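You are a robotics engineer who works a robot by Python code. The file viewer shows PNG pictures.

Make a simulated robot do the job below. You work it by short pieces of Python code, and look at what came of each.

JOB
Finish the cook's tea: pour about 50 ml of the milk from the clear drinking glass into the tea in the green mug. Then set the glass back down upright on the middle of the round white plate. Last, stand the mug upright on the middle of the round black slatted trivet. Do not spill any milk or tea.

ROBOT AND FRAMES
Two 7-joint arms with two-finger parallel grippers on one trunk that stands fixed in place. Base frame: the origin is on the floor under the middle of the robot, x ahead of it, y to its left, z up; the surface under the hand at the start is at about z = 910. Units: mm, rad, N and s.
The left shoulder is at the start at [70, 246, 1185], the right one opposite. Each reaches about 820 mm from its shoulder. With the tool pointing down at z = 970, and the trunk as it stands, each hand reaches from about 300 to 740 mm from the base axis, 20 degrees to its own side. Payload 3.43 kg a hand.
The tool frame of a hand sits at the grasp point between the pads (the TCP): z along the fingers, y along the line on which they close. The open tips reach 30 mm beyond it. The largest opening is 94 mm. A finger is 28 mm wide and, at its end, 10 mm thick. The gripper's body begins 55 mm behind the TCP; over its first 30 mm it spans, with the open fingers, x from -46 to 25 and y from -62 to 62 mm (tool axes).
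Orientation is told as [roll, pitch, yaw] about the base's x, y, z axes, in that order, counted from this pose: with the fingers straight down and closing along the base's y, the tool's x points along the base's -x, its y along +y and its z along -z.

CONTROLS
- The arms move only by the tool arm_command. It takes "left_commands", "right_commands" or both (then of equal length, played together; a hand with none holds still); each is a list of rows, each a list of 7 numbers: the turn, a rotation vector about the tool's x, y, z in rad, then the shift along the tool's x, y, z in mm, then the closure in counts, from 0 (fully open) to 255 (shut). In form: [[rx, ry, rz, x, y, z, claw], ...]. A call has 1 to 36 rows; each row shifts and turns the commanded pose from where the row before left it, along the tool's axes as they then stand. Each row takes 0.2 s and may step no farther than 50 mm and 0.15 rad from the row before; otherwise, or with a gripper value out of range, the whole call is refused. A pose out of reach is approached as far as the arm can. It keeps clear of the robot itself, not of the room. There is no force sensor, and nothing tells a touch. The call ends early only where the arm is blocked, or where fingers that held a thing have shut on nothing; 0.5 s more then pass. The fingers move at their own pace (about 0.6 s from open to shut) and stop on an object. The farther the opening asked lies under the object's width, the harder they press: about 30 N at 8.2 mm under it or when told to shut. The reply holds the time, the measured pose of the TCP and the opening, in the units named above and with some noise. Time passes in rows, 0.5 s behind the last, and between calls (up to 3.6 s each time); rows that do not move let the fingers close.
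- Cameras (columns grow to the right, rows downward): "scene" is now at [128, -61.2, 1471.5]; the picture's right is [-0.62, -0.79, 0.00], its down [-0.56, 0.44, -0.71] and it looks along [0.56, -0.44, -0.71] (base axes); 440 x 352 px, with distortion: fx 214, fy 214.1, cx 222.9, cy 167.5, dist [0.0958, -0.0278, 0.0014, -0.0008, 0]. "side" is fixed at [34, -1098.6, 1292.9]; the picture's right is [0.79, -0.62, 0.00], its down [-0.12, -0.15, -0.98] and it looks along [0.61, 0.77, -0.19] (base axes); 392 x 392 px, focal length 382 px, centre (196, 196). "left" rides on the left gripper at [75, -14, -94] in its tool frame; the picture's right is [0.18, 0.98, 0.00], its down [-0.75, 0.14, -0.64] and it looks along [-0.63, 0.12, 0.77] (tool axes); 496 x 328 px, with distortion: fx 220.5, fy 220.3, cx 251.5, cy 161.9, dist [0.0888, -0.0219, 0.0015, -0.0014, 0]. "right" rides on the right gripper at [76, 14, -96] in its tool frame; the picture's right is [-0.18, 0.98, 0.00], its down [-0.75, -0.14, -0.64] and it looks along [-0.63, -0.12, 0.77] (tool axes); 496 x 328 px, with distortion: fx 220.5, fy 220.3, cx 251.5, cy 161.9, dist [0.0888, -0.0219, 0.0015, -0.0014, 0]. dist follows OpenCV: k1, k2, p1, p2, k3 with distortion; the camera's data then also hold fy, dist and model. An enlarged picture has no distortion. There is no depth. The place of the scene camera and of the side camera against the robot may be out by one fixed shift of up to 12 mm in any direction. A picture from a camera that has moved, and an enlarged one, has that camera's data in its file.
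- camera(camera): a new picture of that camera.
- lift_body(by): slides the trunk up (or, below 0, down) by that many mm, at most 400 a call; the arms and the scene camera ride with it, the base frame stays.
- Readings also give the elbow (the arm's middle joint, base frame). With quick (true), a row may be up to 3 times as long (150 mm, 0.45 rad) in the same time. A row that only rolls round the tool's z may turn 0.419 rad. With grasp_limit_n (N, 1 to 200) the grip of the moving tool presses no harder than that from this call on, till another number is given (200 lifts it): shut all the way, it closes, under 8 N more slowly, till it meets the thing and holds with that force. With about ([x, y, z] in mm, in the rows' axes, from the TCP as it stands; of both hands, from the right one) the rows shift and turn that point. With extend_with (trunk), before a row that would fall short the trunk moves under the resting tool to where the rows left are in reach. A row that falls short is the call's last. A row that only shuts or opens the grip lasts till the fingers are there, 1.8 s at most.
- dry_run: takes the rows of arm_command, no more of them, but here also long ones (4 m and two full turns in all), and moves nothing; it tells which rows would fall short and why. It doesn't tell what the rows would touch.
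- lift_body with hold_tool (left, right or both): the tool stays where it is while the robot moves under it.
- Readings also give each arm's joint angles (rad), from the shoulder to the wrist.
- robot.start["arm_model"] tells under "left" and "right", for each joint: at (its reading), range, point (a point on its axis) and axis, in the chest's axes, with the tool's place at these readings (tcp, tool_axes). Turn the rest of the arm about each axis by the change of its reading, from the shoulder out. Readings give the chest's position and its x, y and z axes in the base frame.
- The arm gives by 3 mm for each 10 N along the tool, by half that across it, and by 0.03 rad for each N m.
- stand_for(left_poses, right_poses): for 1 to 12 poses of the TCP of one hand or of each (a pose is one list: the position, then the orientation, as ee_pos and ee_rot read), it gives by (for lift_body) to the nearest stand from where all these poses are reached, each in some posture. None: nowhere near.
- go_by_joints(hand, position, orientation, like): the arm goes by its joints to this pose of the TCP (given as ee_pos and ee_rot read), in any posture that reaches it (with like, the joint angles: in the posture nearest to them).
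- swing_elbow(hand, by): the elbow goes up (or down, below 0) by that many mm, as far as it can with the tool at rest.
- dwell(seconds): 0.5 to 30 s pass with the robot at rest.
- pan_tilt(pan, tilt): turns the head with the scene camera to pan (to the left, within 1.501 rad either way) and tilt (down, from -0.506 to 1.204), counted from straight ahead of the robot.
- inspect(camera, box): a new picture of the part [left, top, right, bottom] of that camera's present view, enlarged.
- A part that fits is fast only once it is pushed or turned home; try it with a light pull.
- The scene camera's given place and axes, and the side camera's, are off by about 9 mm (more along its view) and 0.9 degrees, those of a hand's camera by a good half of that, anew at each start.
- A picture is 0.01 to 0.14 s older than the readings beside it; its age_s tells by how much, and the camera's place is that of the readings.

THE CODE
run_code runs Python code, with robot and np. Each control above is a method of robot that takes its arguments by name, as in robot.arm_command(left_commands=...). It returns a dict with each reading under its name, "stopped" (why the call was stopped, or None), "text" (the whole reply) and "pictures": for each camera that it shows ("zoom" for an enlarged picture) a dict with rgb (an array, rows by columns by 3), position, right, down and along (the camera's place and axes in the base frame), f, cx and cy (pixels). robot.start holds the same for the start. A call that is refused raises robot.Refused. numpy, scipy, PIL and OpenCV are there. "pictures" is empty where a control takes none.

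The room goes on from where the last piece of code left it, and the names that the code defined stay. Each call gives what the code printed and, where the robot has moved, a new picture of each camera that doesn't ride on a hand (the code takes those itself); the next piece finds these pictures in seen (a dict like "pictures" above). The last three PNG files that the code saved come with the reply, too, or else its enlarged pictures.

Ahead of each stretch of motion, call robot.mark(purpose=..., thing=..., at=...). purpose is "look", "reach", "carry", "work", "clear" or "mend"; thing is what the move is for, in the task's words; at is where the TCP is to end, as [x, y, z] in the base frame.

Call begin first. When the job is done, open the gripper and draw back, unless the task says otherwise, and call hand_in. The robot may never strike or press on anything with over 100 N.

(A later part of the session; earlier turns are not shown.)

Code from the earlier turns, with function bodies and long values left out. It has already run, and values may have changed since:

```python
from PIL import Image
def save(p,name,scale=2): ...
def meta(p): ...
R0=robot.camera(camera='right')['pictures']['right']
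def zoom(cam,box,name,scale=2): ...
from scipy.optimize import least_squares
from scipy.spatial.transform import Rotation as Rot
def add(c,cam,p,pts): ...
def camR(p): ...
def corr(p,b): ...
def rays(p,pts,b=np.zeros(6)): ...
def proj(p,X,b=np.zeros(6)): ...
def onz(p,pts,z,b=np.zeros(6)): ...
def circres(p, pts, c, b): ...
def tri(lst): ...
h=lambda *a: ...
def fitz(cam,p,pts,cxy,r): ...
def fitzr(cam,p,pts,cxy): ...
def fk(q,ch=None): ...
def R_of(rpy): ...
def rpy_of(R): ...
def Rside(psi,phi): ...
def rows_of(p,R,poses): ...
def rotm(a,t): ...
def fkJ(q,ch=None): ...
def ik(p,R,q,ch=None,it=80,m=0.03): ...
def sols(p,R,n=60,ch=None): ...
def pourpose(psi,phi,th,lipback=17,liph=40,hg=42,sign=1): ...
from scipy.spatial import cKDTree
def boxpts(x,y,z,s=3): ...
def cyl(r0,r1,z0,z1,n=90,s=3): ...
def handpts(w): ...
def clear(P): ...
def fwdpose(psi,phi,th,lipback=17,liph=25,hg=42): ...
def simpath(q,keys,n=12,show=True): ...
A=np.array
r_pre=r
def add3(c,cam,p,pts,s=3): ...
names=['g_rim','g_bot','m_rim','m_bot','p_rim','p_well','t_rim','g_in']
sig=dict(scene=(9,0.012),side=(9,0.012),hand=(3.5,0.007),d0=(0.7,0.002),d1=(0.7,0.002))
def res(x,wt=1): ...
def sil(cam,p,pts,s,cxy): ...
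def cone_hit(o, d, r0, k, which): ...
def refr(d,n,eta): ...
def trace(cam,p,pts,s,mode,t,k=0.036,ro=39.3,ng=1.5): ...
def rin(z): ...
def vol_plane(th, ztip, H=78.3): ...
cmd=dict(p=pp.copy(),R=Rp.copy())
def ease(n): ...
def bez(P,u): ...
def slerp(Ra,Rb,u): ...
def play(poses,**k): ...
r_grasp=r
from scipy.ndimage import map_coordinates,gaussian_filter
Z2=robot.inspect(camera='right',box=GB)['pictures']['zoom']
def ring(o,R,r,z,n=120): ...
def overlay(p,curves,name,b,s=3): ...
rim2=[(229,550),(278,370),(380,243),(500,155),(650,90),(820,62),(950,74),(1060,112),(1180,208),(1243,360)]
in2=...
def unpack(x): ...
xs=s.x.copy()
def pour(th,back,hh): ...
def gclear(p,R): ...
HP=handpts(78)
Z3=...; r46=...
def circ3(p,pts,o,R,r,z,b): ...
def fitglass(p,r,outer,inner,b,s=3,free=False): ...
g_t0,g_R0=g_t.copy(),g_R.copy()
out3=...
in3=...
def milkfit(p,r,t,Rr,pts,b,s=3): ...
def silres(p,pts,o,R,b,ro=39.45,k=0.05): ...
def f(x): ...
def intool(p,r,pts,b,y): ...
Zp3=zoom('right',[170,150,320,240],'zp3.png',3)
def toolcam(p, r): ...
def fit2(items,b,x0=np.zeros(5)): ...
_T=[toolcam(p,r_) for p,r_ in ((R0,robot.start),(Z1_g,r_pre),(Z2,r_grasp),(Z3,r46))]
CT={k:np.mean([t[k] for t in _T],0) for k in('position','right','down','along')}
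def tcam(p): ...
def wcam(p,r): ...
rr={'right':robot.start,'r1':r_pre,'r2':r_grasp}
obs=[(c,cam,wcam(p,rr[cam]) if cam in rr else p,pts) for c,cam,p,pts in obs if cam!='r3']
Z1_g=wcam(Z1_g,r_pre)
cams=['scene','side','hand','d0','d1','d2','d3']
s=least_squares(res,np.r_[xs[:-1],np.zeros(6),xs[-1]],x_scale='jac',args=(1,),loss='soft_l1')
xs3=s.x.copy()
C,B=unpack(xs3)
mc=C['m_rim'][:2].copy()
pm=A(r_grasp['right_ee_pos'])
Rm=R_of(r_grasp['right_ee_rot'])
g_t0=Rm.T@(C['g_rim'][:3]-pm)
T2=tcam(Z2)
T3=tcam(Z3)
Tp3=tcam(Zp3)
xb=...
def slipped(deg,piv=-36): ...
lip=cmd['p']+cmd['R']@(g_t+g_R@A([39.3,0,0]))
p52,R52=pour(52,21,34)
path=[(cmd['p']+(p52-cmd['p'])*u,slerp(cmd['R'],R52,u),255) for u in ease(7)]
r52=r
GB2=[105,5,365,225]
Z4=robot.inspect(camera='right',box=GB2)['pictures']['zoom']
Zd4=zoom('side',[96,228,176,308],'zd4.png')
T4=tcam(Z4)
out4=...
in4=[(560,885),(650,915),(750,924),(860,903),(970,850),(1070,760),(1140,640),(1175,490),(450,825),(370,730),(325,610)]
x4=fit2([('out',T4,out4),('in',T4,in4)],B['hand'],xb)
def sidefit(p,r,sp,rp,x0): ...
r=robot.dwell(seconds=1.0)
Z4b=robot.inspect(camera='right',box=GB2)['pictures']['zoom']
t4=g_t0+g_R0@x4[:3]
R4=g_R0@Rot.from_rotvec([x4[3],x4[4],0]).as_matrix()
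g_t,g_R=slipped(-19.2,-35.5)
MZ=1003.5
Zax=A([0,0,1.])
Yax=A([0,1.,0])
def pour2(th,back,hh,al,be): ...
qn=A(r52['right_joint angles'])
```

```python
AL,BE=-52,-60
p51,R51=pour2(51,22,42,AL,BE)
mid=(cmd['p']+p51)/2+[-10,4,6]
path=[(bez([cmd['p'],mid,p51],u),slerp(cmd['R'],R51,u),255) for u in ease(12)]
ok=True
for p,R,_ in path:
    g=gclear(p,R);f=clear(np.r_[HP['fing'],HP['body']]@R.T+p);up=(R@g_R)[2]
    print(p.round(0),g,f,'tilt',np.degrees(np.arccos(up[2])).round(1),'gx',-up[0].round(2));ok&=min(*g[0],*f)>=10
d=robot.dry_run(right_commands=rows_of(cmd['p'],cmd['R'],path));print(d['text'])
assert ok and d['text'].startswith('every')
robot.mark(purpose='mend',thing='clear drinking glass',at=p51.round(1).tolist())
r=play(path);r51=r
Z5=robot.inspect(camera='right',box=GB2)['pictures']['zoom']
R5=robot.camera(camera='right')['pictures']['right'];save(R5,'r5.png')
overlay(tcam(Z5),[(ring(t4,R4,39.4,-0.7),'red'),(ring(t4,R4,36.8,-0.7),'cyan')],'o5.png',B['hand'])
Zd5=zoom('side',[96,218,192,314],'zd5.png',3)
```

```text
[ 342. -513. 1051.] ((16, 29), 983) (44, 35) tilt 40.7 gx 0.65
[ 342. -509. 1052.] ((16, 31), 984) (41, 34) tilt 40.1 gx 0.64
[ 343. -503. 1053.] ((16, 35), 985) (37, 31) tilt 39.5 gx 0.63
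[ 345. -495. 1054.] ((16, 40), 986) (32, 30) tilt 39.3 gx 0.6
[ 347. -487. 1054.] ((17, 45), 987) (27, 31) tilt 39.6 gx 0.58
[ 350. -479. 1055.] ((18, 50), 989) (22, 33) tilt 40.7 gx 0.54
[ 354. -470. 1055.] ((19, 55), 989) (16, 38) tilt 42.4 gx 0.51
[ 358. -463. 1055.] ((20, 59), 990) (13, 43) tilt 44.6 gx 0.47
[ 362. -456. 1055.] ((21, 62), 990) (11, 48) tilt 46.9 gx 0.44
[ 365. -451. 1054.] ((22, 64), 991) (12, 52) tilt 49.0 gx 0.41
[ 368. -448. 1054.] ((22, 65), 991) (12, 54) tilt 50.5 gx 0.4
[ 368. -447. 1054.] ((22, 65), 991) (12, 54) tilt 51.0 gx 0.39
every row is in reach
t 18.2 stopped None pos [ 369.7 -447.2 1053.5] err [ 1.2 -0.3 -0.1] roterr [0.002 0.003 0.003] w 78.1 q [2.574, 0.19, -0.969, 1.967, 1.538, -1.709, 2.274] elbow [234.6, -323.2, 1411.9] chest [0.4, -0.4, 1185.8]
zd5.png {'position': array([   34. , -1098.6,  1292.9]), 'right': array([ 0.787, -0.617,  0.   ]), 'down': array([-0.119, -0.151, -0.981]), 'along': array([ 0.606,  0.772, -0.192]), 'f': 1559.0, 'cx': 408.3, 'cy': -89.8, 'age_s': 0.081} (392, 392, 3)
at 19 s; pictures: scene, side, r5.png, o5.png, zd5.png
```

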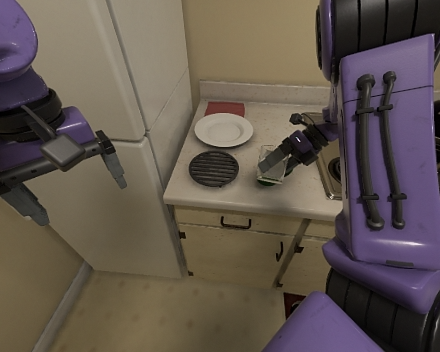

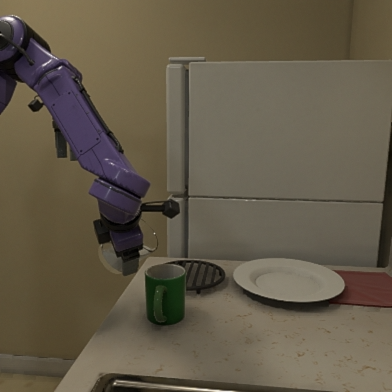

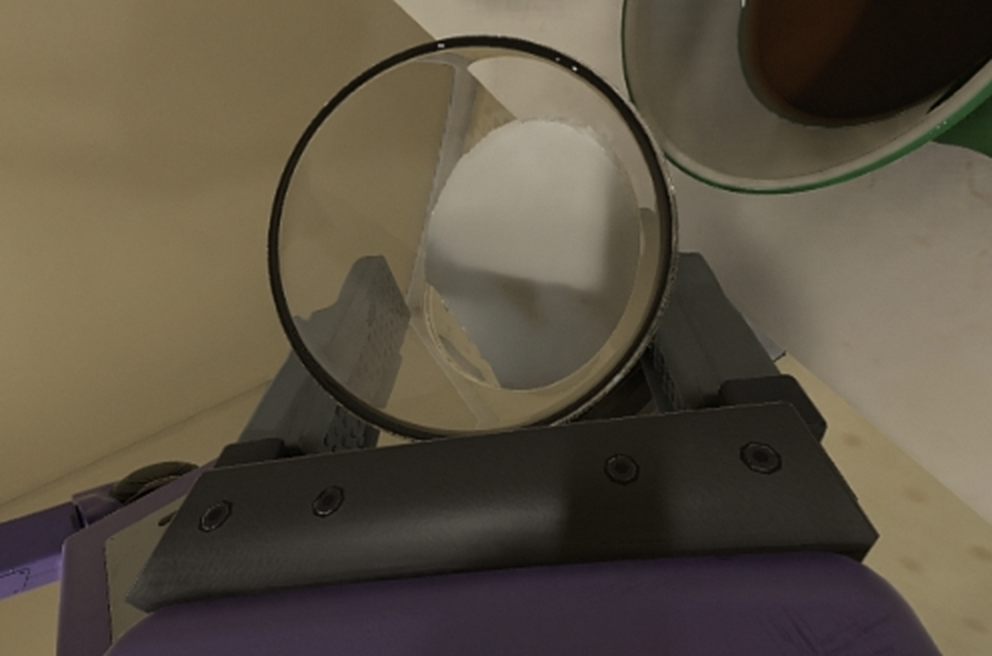

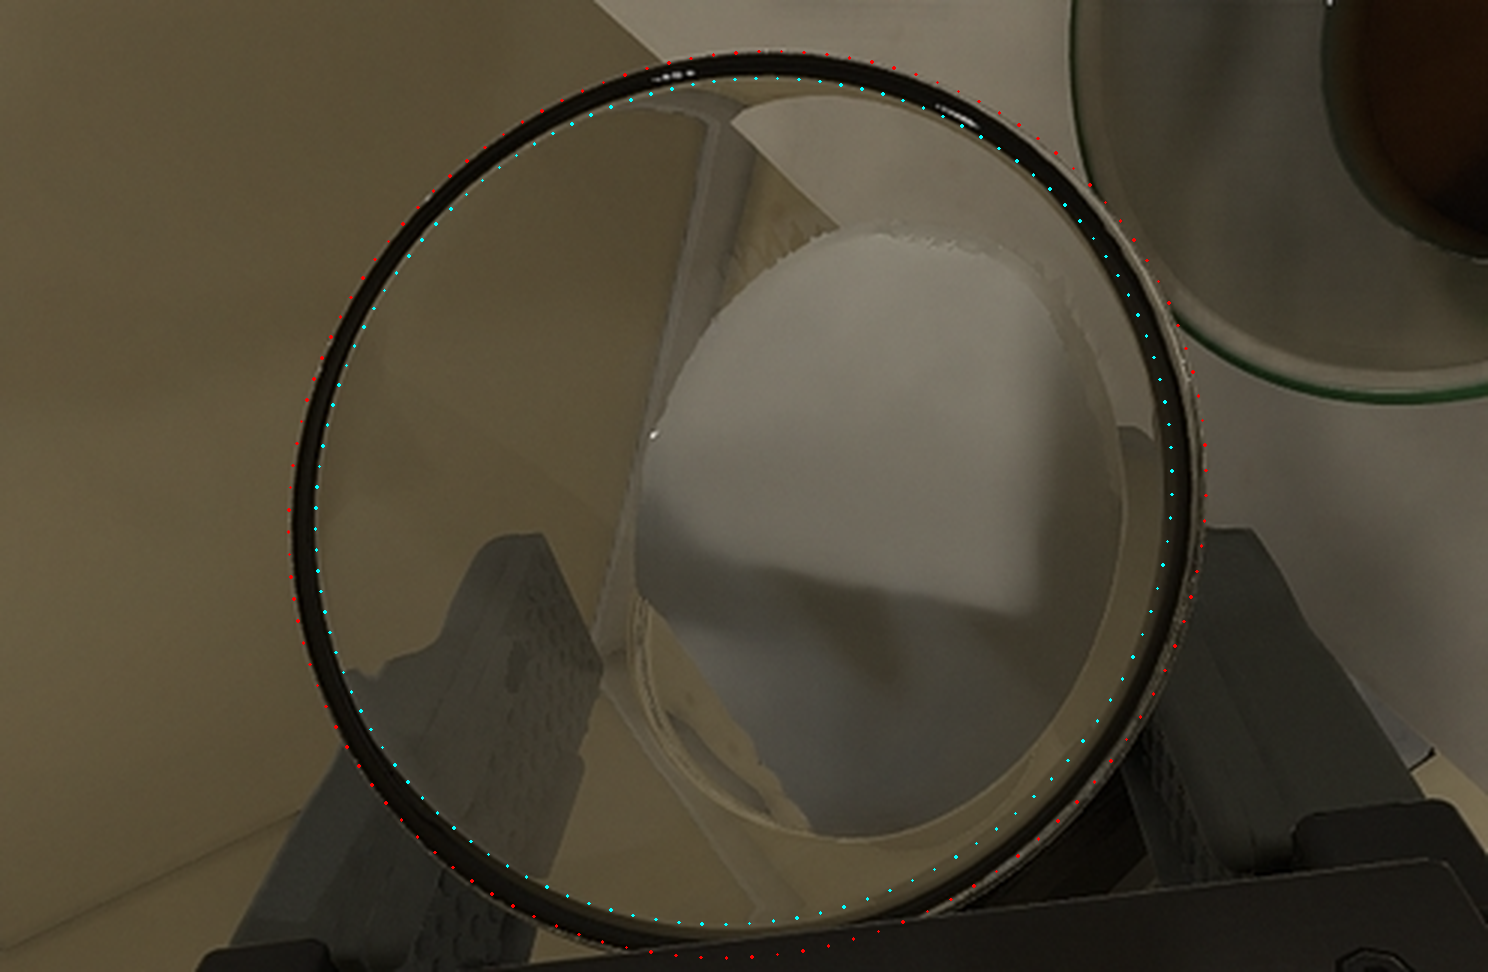

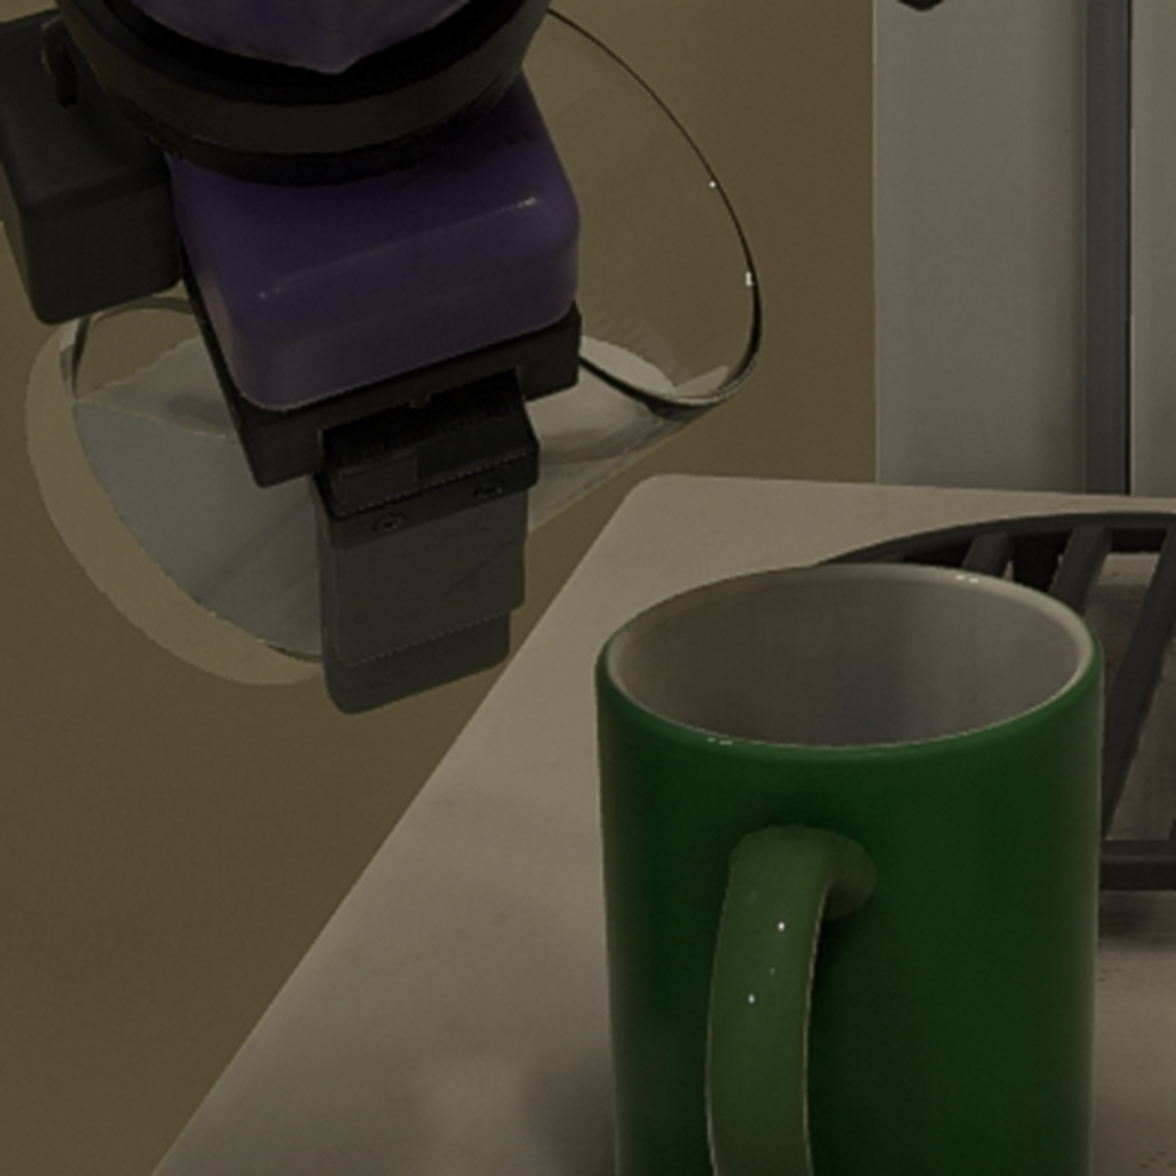

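```python
Z5b=robot.inspect(camera='right',box=GB2)['pictures']['zoom']
R5b=robot.camera(camera='right');r51b=R5b;R5b=R5b['pictures']['right']
def milkcurve(r,t,Rr,V,H=79):
    pm=A(r['right_ee_pos']);Rm=R_of(r['right_ee_rot']);up=(Rm@Rr)[2];th=np.degrees(np.arccos(up[2]))
    from scipy.optimize import brentq
    zt=brentq(lambda z:vol_plane(th,z,H)-V,-H+1,15);tt=np.radians(th);hm=zt*np.cos(tt)-rin(zt)*np.sin(tt)
    a=np.linspace(0,2*np.pi,120,endpoint=False);c=up[0]*np.cos(a)+up[1]*np.sin(a)
    z=(hm-36.7*c)/(up[2]+0.05*c);X=np.c_[rin(z)*np.cos(a),rin(z)*np.sin(a),z][z>-H]
    n=up[:2]/np.linalg.norm(up[:2]);dd=(hm+H*up[2])/np.linalg.norm(up[:2])
    if abs(dd)<rin(-H):
        w=np.sqrt(rin(-H)**2-dd**2);s_=np.linspace(-w,w,15)[:,None];X=np.r_[X,np.c_[n*dd+s_*A([-n[1],n[0]]),np.full(15,-H)]]
    print('tilt',round(th,2),'V',V,'tip',round(zt,1))
    return X@Rr.T+t
overlay(tcam(Z5b),[(milkcurve(r51,t4,R4,97),'red'),(milkcurve(r51,t4,R4,87),'cyan'),(ring(t4,R4,rin(-79),-79),'yellow')],'o5b.png',B['hand'])
W5=wcam(R5b,r51)
mp=A([(626,10),(625,60),(636,108),(680,163),(730,185),(780,188),(850,174),(920,135),(985,87)])/2
so=least_squares(lambda c:circres(W5,mp,np.r_[c,38.0],B['hand']),[*mc,MZ]);print('mug',so.x,so.fun.round(2));m5=so.x
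tp=A([(741,20),(744,70),(765,103),(800,122),(840,127),(885,119),(925,100)])/2
so=least_squares(lambda c:circres(W5,tp,np.r_[m5[:2],c],B['hand']),[941,34]);print('tea',so.x,so.fun.round(2))
pm=A(r51['right_ee_pos']);Rm=R_of(r51['right_ee_rot']);X=ring(pm+Rm@t4,Rm@R4,39.3,0);lip=X[X[:,2].argmin()];print('lip',lip,lip-m5)
overlay(Zd5,[(X,'red'),(ring(np.r_[mc,C['m_rim'][2]],np.eye(3),38,0),'yellow'),(lip-np.linspace(0,42,15)[:,None]*Zax,'cyan')],'o5d.png',B['side'],2)
Zs5=zoom('scene',[235,130,315,194],'zs5.png')
```

```text
tilt 51.23 V 97 tip -8.2
tilt 51.23 V 87 tip -11.6
mug [ 428.094 -502.925 1003.663] [-0.03  0.05  0.12 -0.23 -0.06  0.02  0.42 -0.33  0.03]
tea [939.079  33.483] [ 0.23  0.05 -0.25 -0.32  0.1   0.37 -0.16]
lip [ 417.867 -489.954 1045.867] [-10.226  12.971  42.204]
zs5.png {'position': array([ 128.4,  -61.8, 1471.8]), 'right': array([-0.617, -0.787, -0.   ]), 'down': array([-0.556,  0.436, -0.708]), 'along': array([ 0.557, -0.436, -0.707]), 'f': 1176.4, 'cx': -62.6, 'cy': 205.3, 'age_s': 0.081} (351, 440, 3)
at 19 s; pictures: o5b.png, o5d.png, zs5.png
```

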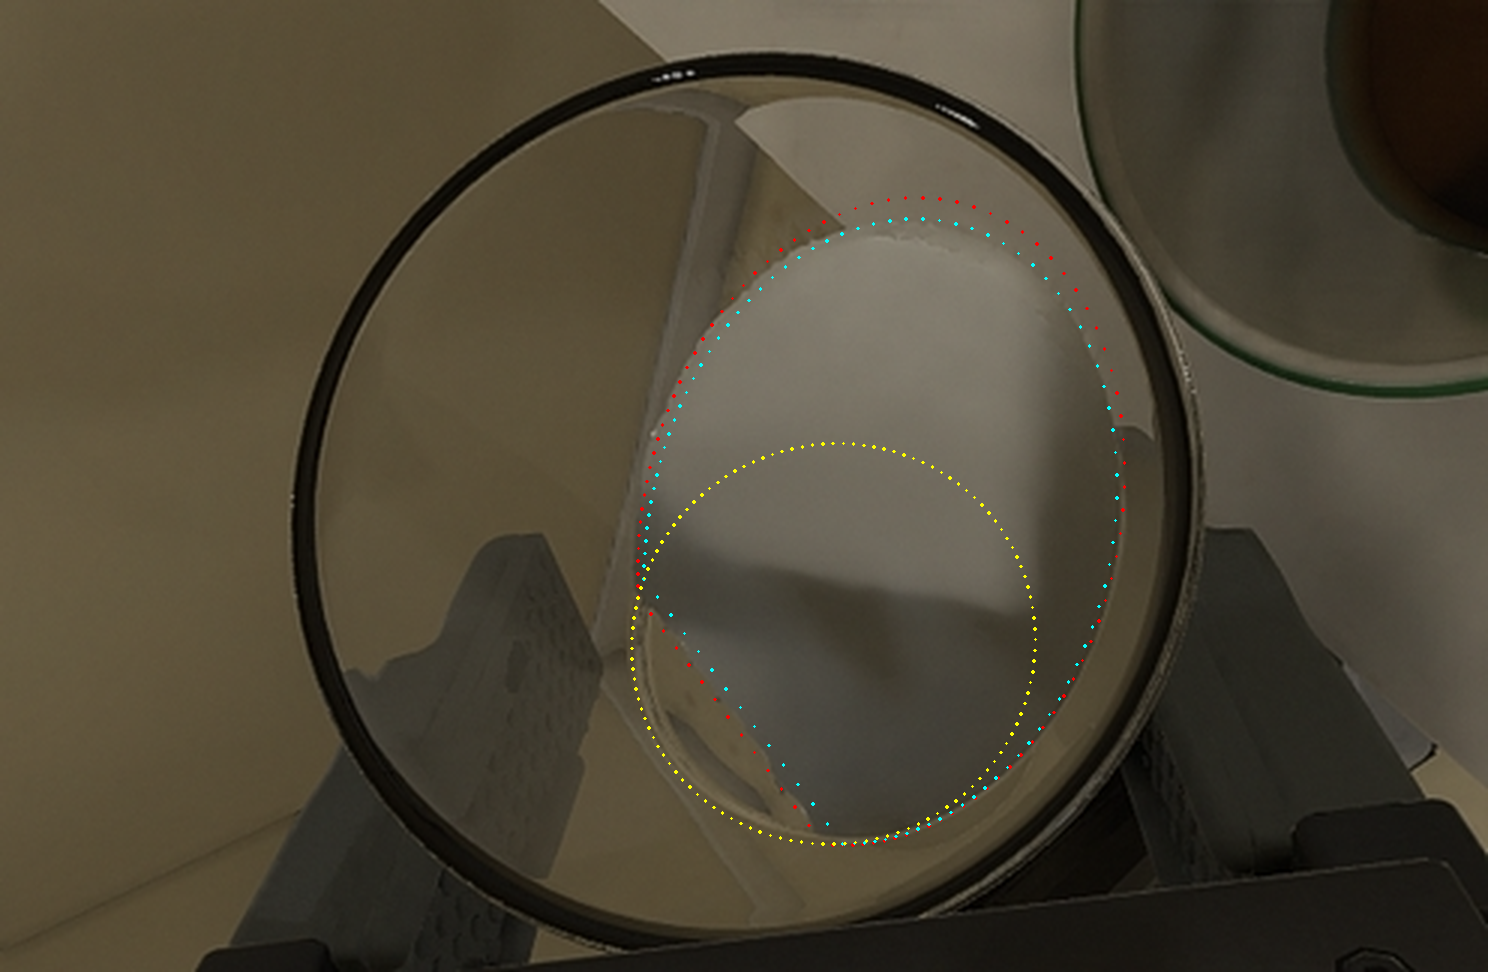

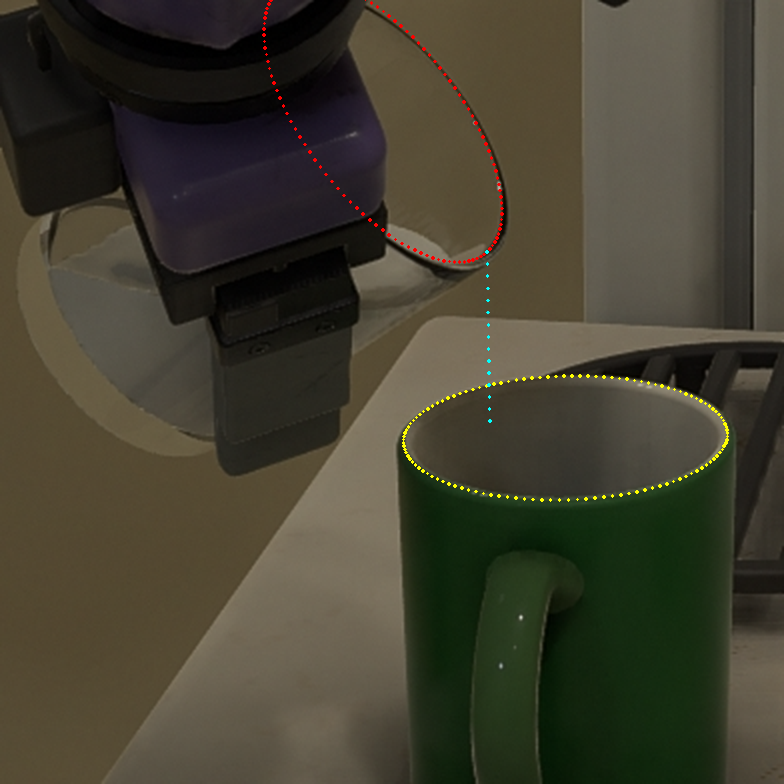

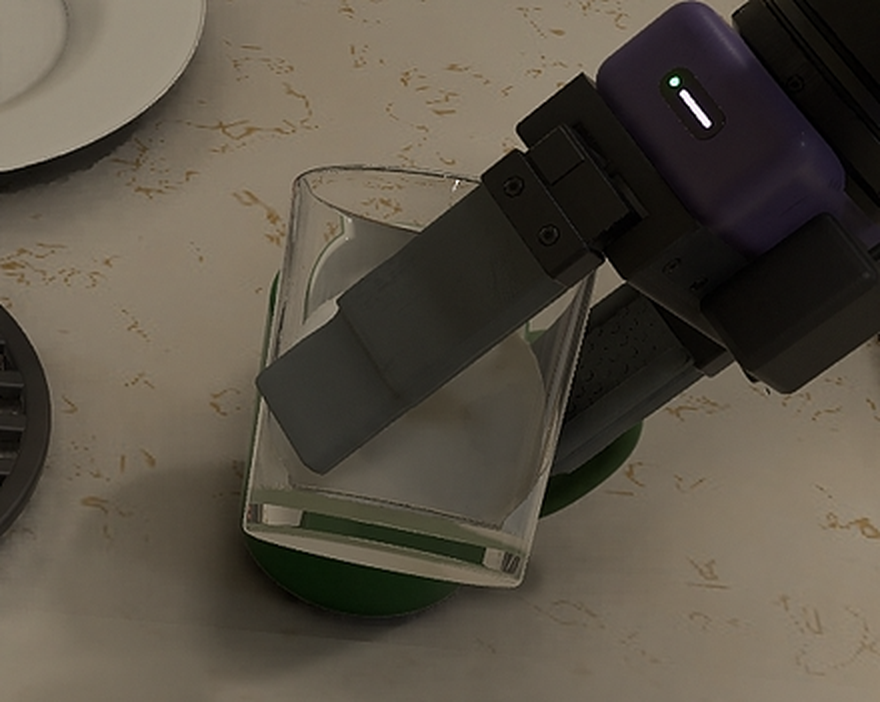

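```python
def rmug(z): return 33.6+0.021*(z-939)
def wallpts(az,zs,c=None):
    c=m5 if c is None else c
    return np.c_[c[0]+rmug(zs)*np.cos(np.radians(az)),c[1]+rmug(zs)*np.sin(np.radians(az)),zs]
pf,Rf=pour2(69.5,18,28,AL,BE);fake=dict(right_ee_pos=pf,right_ee_rot=rpy_of(Rf))
Wf=wcam(R5b,fake);print('cam',Wf['position'])
for az in range(60,260,20): print(az,proj(W5,wallpts(az,A([939.,953])),B['hand']).round().tolist(),proj(Wf,wallpts(az,A([939.,953,1003])),B['hand']).round().tolist())
def gauge(p,r,azs=range(100,201,10)):
    W=wcam(p,r);im=gaussian_filter(np.asarray(p['rgb'],float),(0.7,0.7,0));zs=np.arange(925,975,0.25);out=[]
    for az in azs:
        uv=proj(W,wallpts(az,zs),B['hand'])-0.5
        c=np.stack([map_coordinates(im[...,k],[uv[:,1],uv[:,0]],order=1,mode='nearest') for k in range(3)],1)
        g=np.linalg.norm(np.gradient(gaussian_filter(c,(3,0)),axis=0),axis=1);out.append(zs[g.argmax()])
    return A(out)
print(gauge(R5b,r51),gauge(R5,r51))
```

```text
cam [ 425.665 -561.159 1098.298]
60 [[377.0, -12.0], [368.0, -12.0]] [[406.0, -74.0], [388.0, -66.0], [311.0, -35.0]]
80 [[371.0, 11.0], [361.0, 12.0]] [[399.0, -41.0], [382.0, -33.0], [311.0, 1.0]]
100 [[371.0, 31.0], [362.0, 33.0]] [[401.0, -15.0], [384.0, -6.0], [317.0, 30.0]]
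120 [[378.0, 47.0], [369.0, 50.0]] [[410.0, 4.0], [394.0, 14.0], [329.0, 52.0]]
140 [[390.0, 58.0], [382.0, 62.0]] [[426.0, 17.0], [410.0, 27.0], [346.0, 69.0]]
160 [[408.0, 63.0], [401.0, 67.0]] [[449.0, 22.0], [433.0, 33.0], [369.0, 79.0]]
180 [[431.0, 62.0], [425.0, 66.0]] [[479.0, 19.0], [464.0, 31.0], [397.0, 80.0]]
200 [[457.0, 53.0], [453.0, 57.0]] [[516.0, 5.0], [500.0, 17.0], [433.0, 70.0]]
220 [[485.0, 36.0], [482.0, 39.0]] [[554.0, -21.0], [541.0, -9.0], [474.0, 45.0]]
240 [[510.0, 11.0], [509.0, 12.0]] [[587.0, -56.0], [576.0, -48.0], [516.0, 0.0]]
[939.   939.   938.75 938.5  939.   936.75 934.25 933.   935.25 940.5  939.25] [940.5  940.5  940.5  940.75 940.75 941.5  938.25 941.   938.25 947.   938.25]
at 19 s; pictures: none, as the robot has not moved
```

```python
def ppose(th): return pour2(th,np.interp(th,[40,51,56,70],[26,22,20,19]),np.interp(th,[40,51,56,62,70],[54,42,38,33,28]),AL,BE)
TH=69.5
path=[(*ppose(51+(TH-51)*u),255) for u in ease(10)]
assert min(min(*gclear(p,R)[0],*clear(np.r_[HP['fing'],HP['body']]@R.T+p)) for p,R,_ in path)>=10
d=robot.dry_run(right_commands=rows_of(cmd['p'],cmd['R'],path));assert d['text'].startswith('every'),d['text']
robot.mark(purpose='work',thing='milk from the clear drinking glass into the green mug',at=path[-1][0].round(1).tolist())
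r=play(path);log=[];done=False
for i in range(5):
    pic=robot.camera(camera='right')['pictures']['right'];sd=robot.inspect(camera='side',box=[96,228,196,328])['pictures']['zoom']
    g=gauge(pic,r,range(145,186,8));log.append((r,pic,sd));print(r['clock'],g)
    if i>=1 and 953<=np.median(g)<=960 and np.ptp(np.sort(g)[1:-1])<3: done=True;break
    if i<4: r=robot.dwell(seconds=0.5)
if done:
    r=play([(*ppose(TH+(51-TH)*u),255) for u in ease(5)]);r_back=r
    pic=robot.camera(camera='right')['pictures']['right'];sd=robot.inspect(camera='side',box=[96,228,196,328])['pictures']['zoom'];log.append((r,pic,sd));print(gauge(pic,r))
def sheet(ims,name,cols=3):
    h_,w_=ims[0].shape[:2];rows_=(len(ims)+cols-1)//cols;S=np.zeros((rows_*h_,cols*w_,3),np.uint8)
    for i,m in enumerate(ims):S[i//cols*h_:(i//cols+1)*h_,i%cols*w_:(i%cols+1)*w_]=m
    Image.fromarray(S).save(name)
sheet([l[1]['rgb'] for l in log],'pour_h.png');sheet([l[2]['rgb'] for l in log],'pour_s.png');save(log[-1][1],'pour_last.png');print(done)
```

```text
t 22.0 stopped None pos [ 375.  -454.7 1059.2] err [ 1.1 -1.   0.2] roterr [ 0.001 -0.007  0.003] w 78.1 q [2.555, 0.377, -0.887, 1.758, 1.491, -1.953, 2.695] elbow [231.5, -373.1, 1392.4] chest [0.4, -0.4, 1185.5]
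22.0 [952.25 952.5  953.5  954.25 954.75 956.  ]
22.8 [954.25 954.5  955.   955.5  956.   957.  ]
t 24.6 stopped None pos [ 368.5 -447.4 1052.8] err [ 0.  -0.5 -0.8] roterr [ 0.002  0.003 -0.001] w 78.1 q [2.585, 0.194, -0.967, 1.97, 1.527, -1.7, 2.272] elbow [234.0, -328.1, 1417.0] chest [0.6, -0.7, 1186.3]
[951.75 952.75 973.75 953.25 954.75 949.   958.5  959.5  965.25 970.   973.25]
True
at 25 s; pictures: scene, side, pour_h.png, pour_s.png, pour_last.png
```

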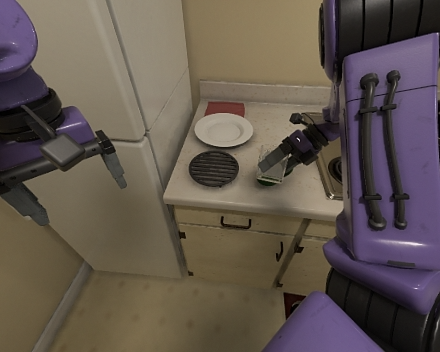

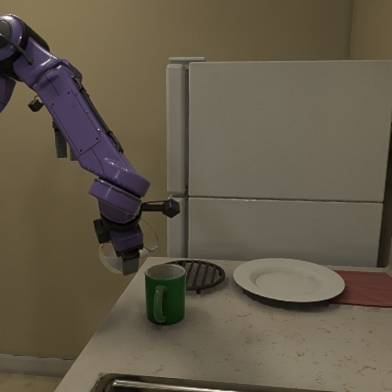

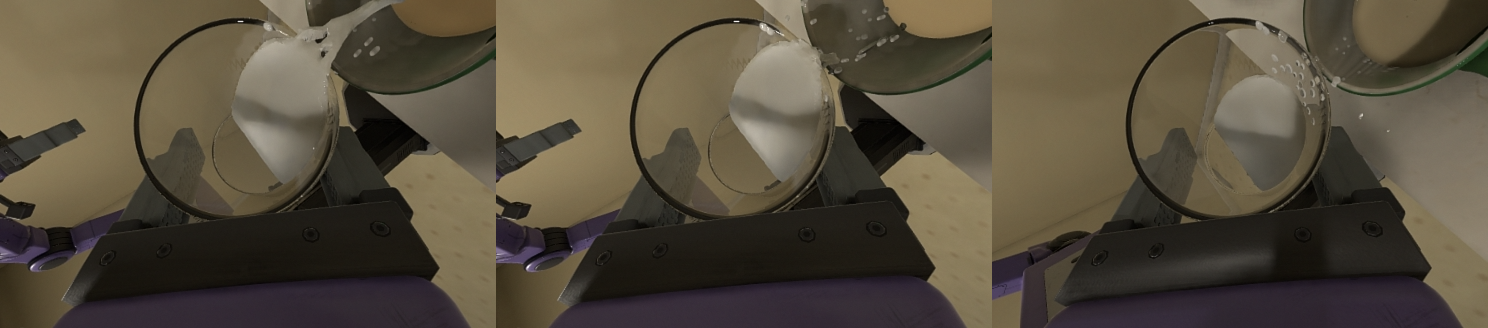

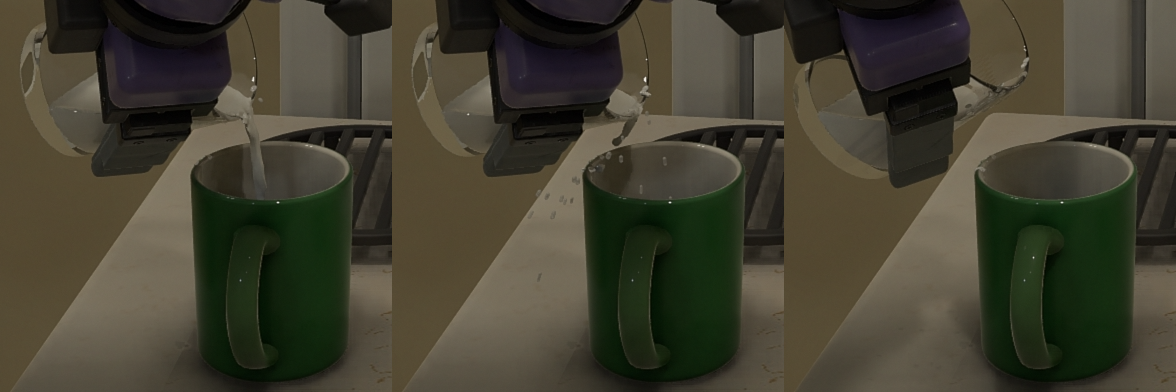

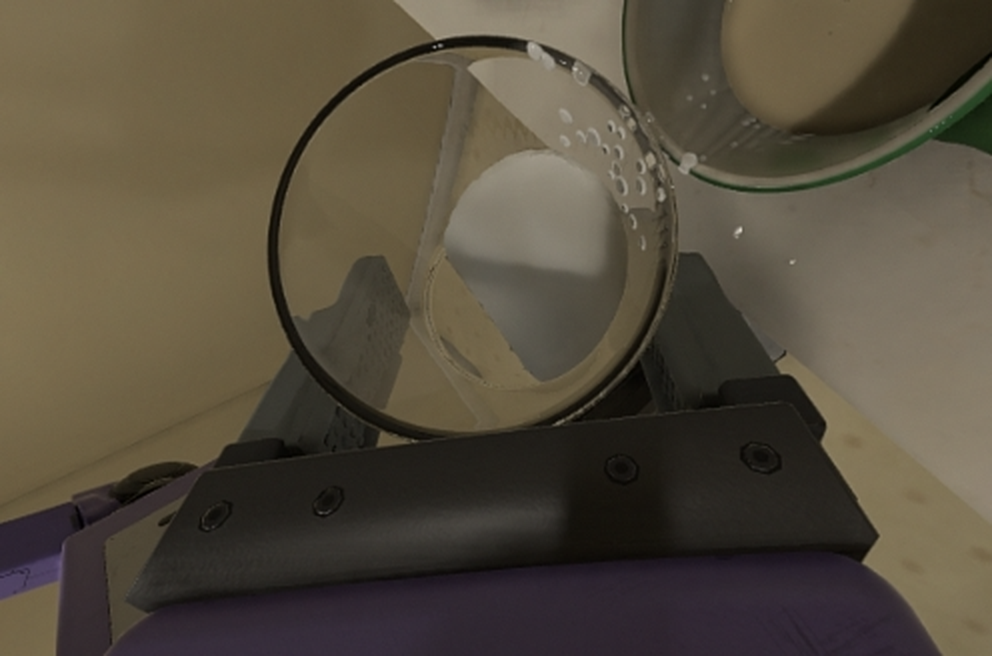

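```python
Z6=robot.inspect(camera='right',box=GB2)['pictures']['zoom']
overlay(tcam(Z6),[(milkcurve(r_back,t4,R4,55),'red'),(milkcurve(r_back,t4,R4,45),'cyan'),(ring(t4,R4,39.4,-0.7),'yellow')],'o6.png',B['hand'])
R6=robot.camera(camera='right')['pictures']['right']
W6=wcam(R6,r_back)
a=np.asarray(Image.fromarray(R5b['rgb'][0:150,296:496]).resize((800,600),Image.LANCZOS));b=np.asarray(Image.fromarray(R6['rgb'][0:150,296:496]).resize((800,600),Image.LANCZOS))
Image.fromarray(np.clip(np.concatenate([a,b],1)*1.5,0,255).astype(np.uint8)).save('cmp.png')
Zd6=zoom('side',[100,255,195,350],'zd6.png',3)
```

```text
tilt 51.23 V 55 tip -23.8
tilt 51.23 V 45 tip -28.4
zd6.png {'position': array([   34. , -1098.6,  1292.9]), 'right': array([ 0.787, -0.617,  0.   ]), 'down': array([-0.119, -0.151, -0.981]), 'along': array([ 0.606,  0.772, -0.192]), 'f': 1575.4, 'cx': 396.1, 'cy': -243.5, 'age_s': 0.108} (392, 392, 3)
at 25 s; pictures: o6.png, cmp.png, zd6.png
```

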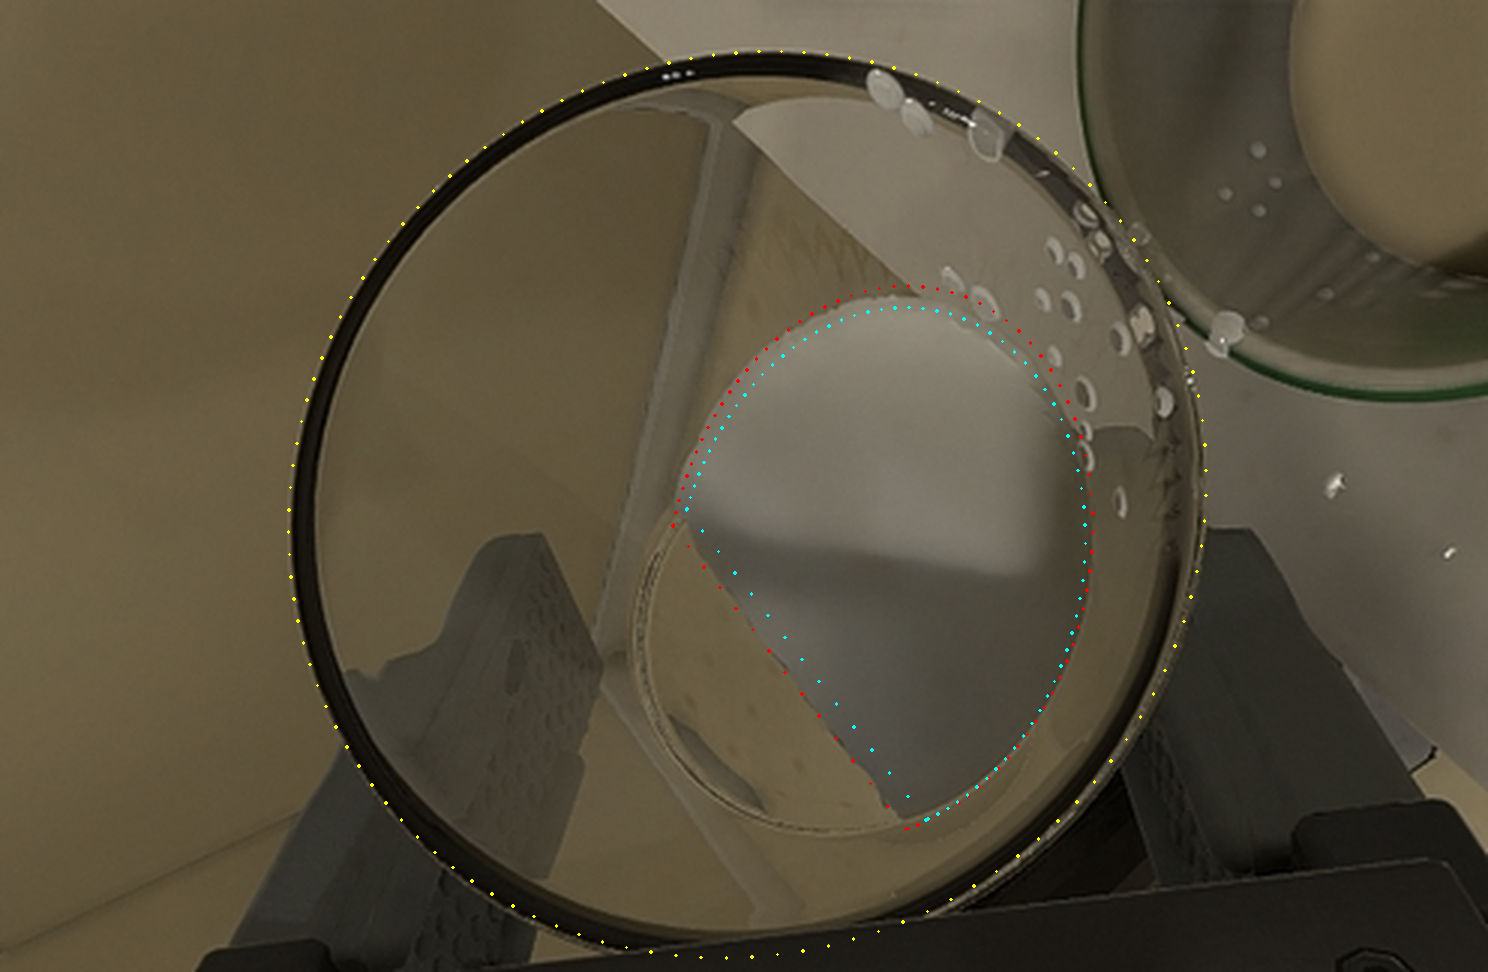

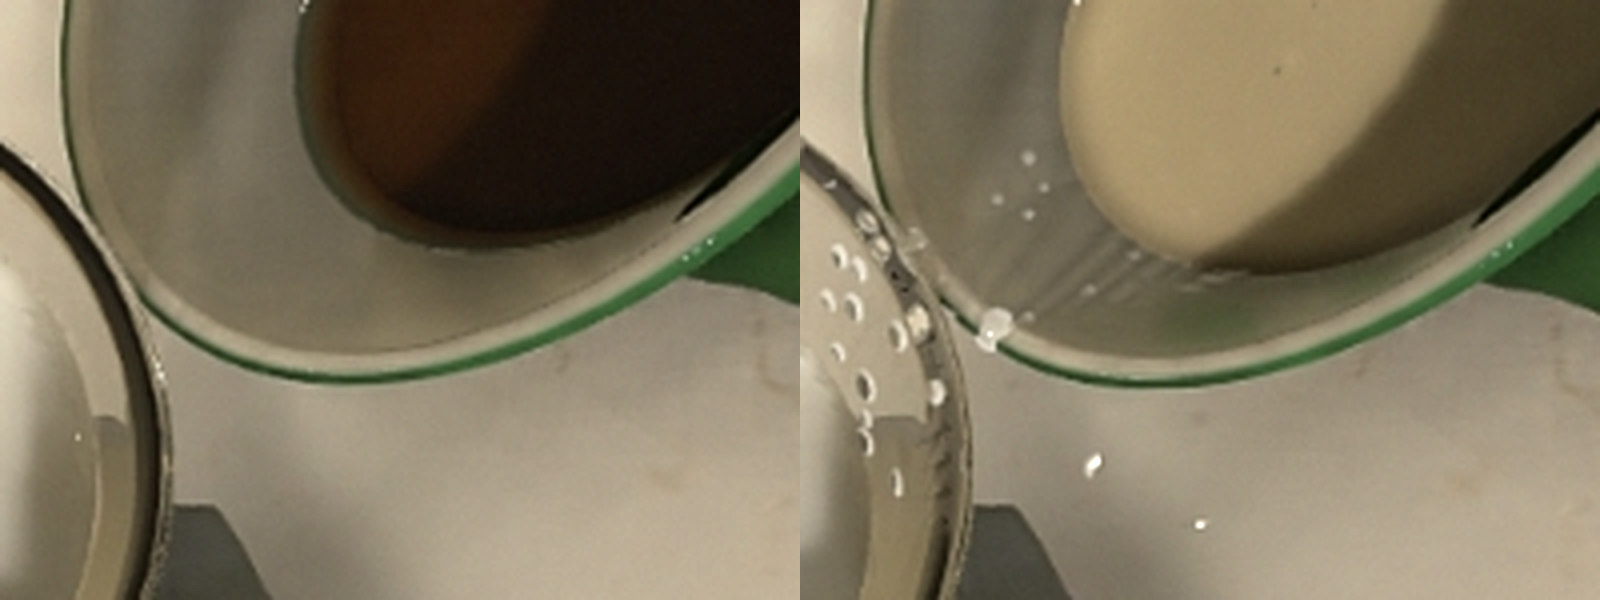

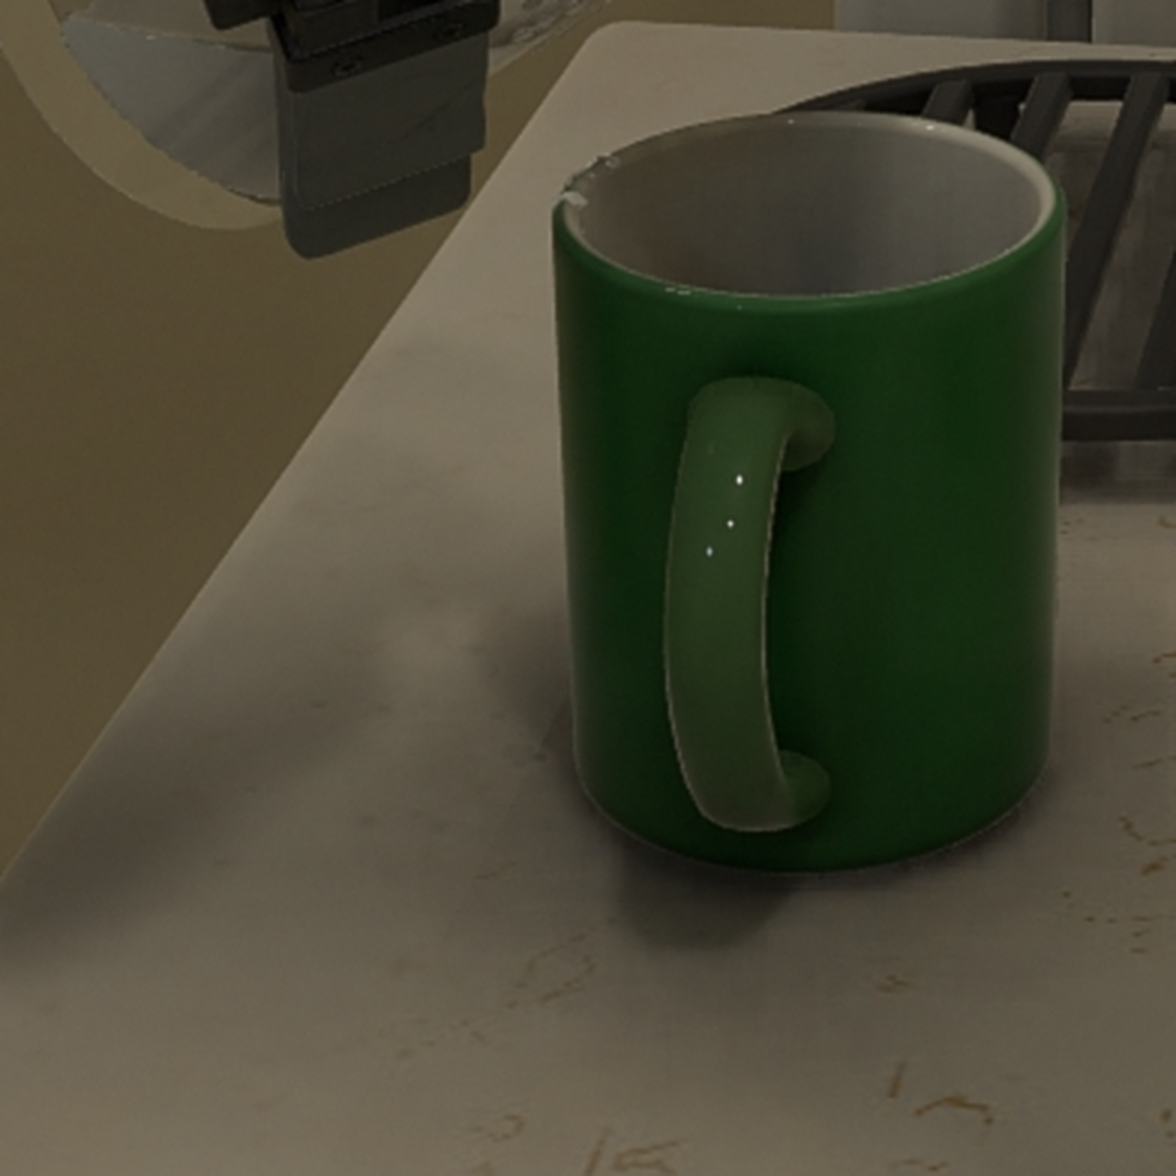

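```python
def edgepts(p,W,curve_fn,params,lo,hi,key,step=0.1,sm=4):
    im=gaussian_filter(np.asarray(p['rgb'],float),(0.5,0.5,0));ss=np.arange(lo,hi,step);out=[];val=[]
    for a in params:
        uv=proj(W,curve_fn(a,ss),B['hand'] if 'cam' not in W else B[W['cam']])
        c=np.stack([map_coordinates(im[...,k],[uv[:,1]-.5,uv[:,0]-.5],order=3,mode='nearest') for k in range(3)],1)
        g=np.gradient(gaussian_filter(key(c),sm));i=g.argmax();out.append(uv[i]);val.append(ss[i])
    return A(out),A(val)
def mugfit(p,r,lo,hi,key):
    W=wcam(p,r)
    uv,v=edgepts(p,W,lambda a,s:np.c_[m5[0]+s*np.cos(np.radians(a)),m5[1]+s*np.sin(np.radians(a)),np.full(len(s),m5[2])],[72,80,88,96,104,145,155,165,175,185,195,205,215],34,42,lambda c:-c[:,0],0.05)
    so=least_squares(lambda c:np.r_[circres(W,uv,np.r_[c,38.0],B['hand']),(c[2]-m5[2])*0.3],m5);m=so.x;print('mug',m,so.fun.round(1))
    uv,v=edgepts(p,W,lambda a,s:wallpts(a,s,m),range(76,180,8),lo,hi,key);print('depth',(m[2]-v).round(1),np.median(m[2]-v).round(1));return m[2]-v
d5=mugfit(R5b,r51,934,948,lambda c:c.sum(1));d5a=mugfit(R5,r51,934,948,lambda c:c.sum(1))
d6=mugfit(R6,r_back,944,962,lambda c:-(c[:,0]-c[:,2])/(c[:,0]+c[:,2]));d6a=mugfit(log[-1][1],r_back,944,962,lambda c:-c[:,0])
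print((d5-d6).round(1))
Z6m=zoom('right',[300,0,470,110],'z6m.png',3)
Zd6b=zoom('side',[96,218,192,314],'zd6b.png',3)
a=np.asarray(Image.fromarray(Zd5['rgb'][80:250,0:130]).resize((780,1020),Image.LANCZOS));b=np.asarray(Image.fromarray(Zd6b['rgb'][80:250,0:130]).resize((780,1020),Image.LANCZOS))
Image.fromarray(np.clip(np.concatenate([a,b],1)*1.8,0,255).astype(np.uint8)).save('cmp.png')
```

```text
mug [ 428.302 -502.866 1003.461] [-0.3 -0.4 -0.5 -0.5  2.1 -0.4 -0.3 -0.2  0.  -0.  -0.   0.   0.1 -0.1]
depth [63.6 63.6 63.9 64.6 64.4 64.3 64.5 64.5 64.5 64.8 67.  65.9 68.4] 64.5
mug [ 427.815 -502.469 1003.367] [-0.2 -0.3 -0.4 -0.4  1.8 -0.3 -0.2 -0.1  0.1 -0.1 -0.1  0.   0.1 -0.1]
depth [63.5 63.6 63.9 64.3 64.3 64.2 64.4 64.5 64.6 64.5 66.9 67.  64.1] 64.3
mug [ 425.998 -502.631 1001.842] [-0.4 -0.6 -0.7 -0.7  2.   1.  -0.5 -0.4 -0.2 -0.3 -0.1 -0.   0.  -0.5]
depth [49.7 49.9 50.  49.8 53.1 53.8 53.6 54.3 49.1 48.9 52.9 56.6 50.3] 50.3
mug [ 426.937 -503.679 1003.756] [-0.4 -0.4 -0.6 -0.5  2.4 -0.6 -0.1 -0.1  0.1 -0.1 -0.1 -0.2  0.4  0. ]
depth [49.8 50.5 50.6 50.4 50.1 50.2 50.  50.  42.7 49.6 57.  48.3 55.1] 50.1
[13.8 13.6 13.8 14.7 11.2 10.4 10.8 10.1 15.3 15.8 14.   9.2 18. ]
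z6m.png {'position': array([ 407.7, -539.3, 1128.3]), 'right': array([-0.232, -0.677, -0.698]), 'down': array([-0.912, -0.098,  0.398]), 'along': array([-0.338,  0.729, -0.595]), 'f': 669.4, 'cx': -136.5, 'cy': 473.8, 'age_s': 0.101} (324, 496, 3)
zd6b.png {'position': array([   34. , -1098.6,  1292.9]), 'right': array([ 0.787, -0.617,  0.   ]), 'down': array([-0.119, -0.151, -0.981]), 'along': array([ 0.606,  0.772, -0.192]), 'f': 1559.0, 'cx': 408.3, 'cy': -89.8, 'age_s': 0.108} (392, 392, 3)
at 25 s; pictures: z6m.png, zd6b.png, cmp.png
```

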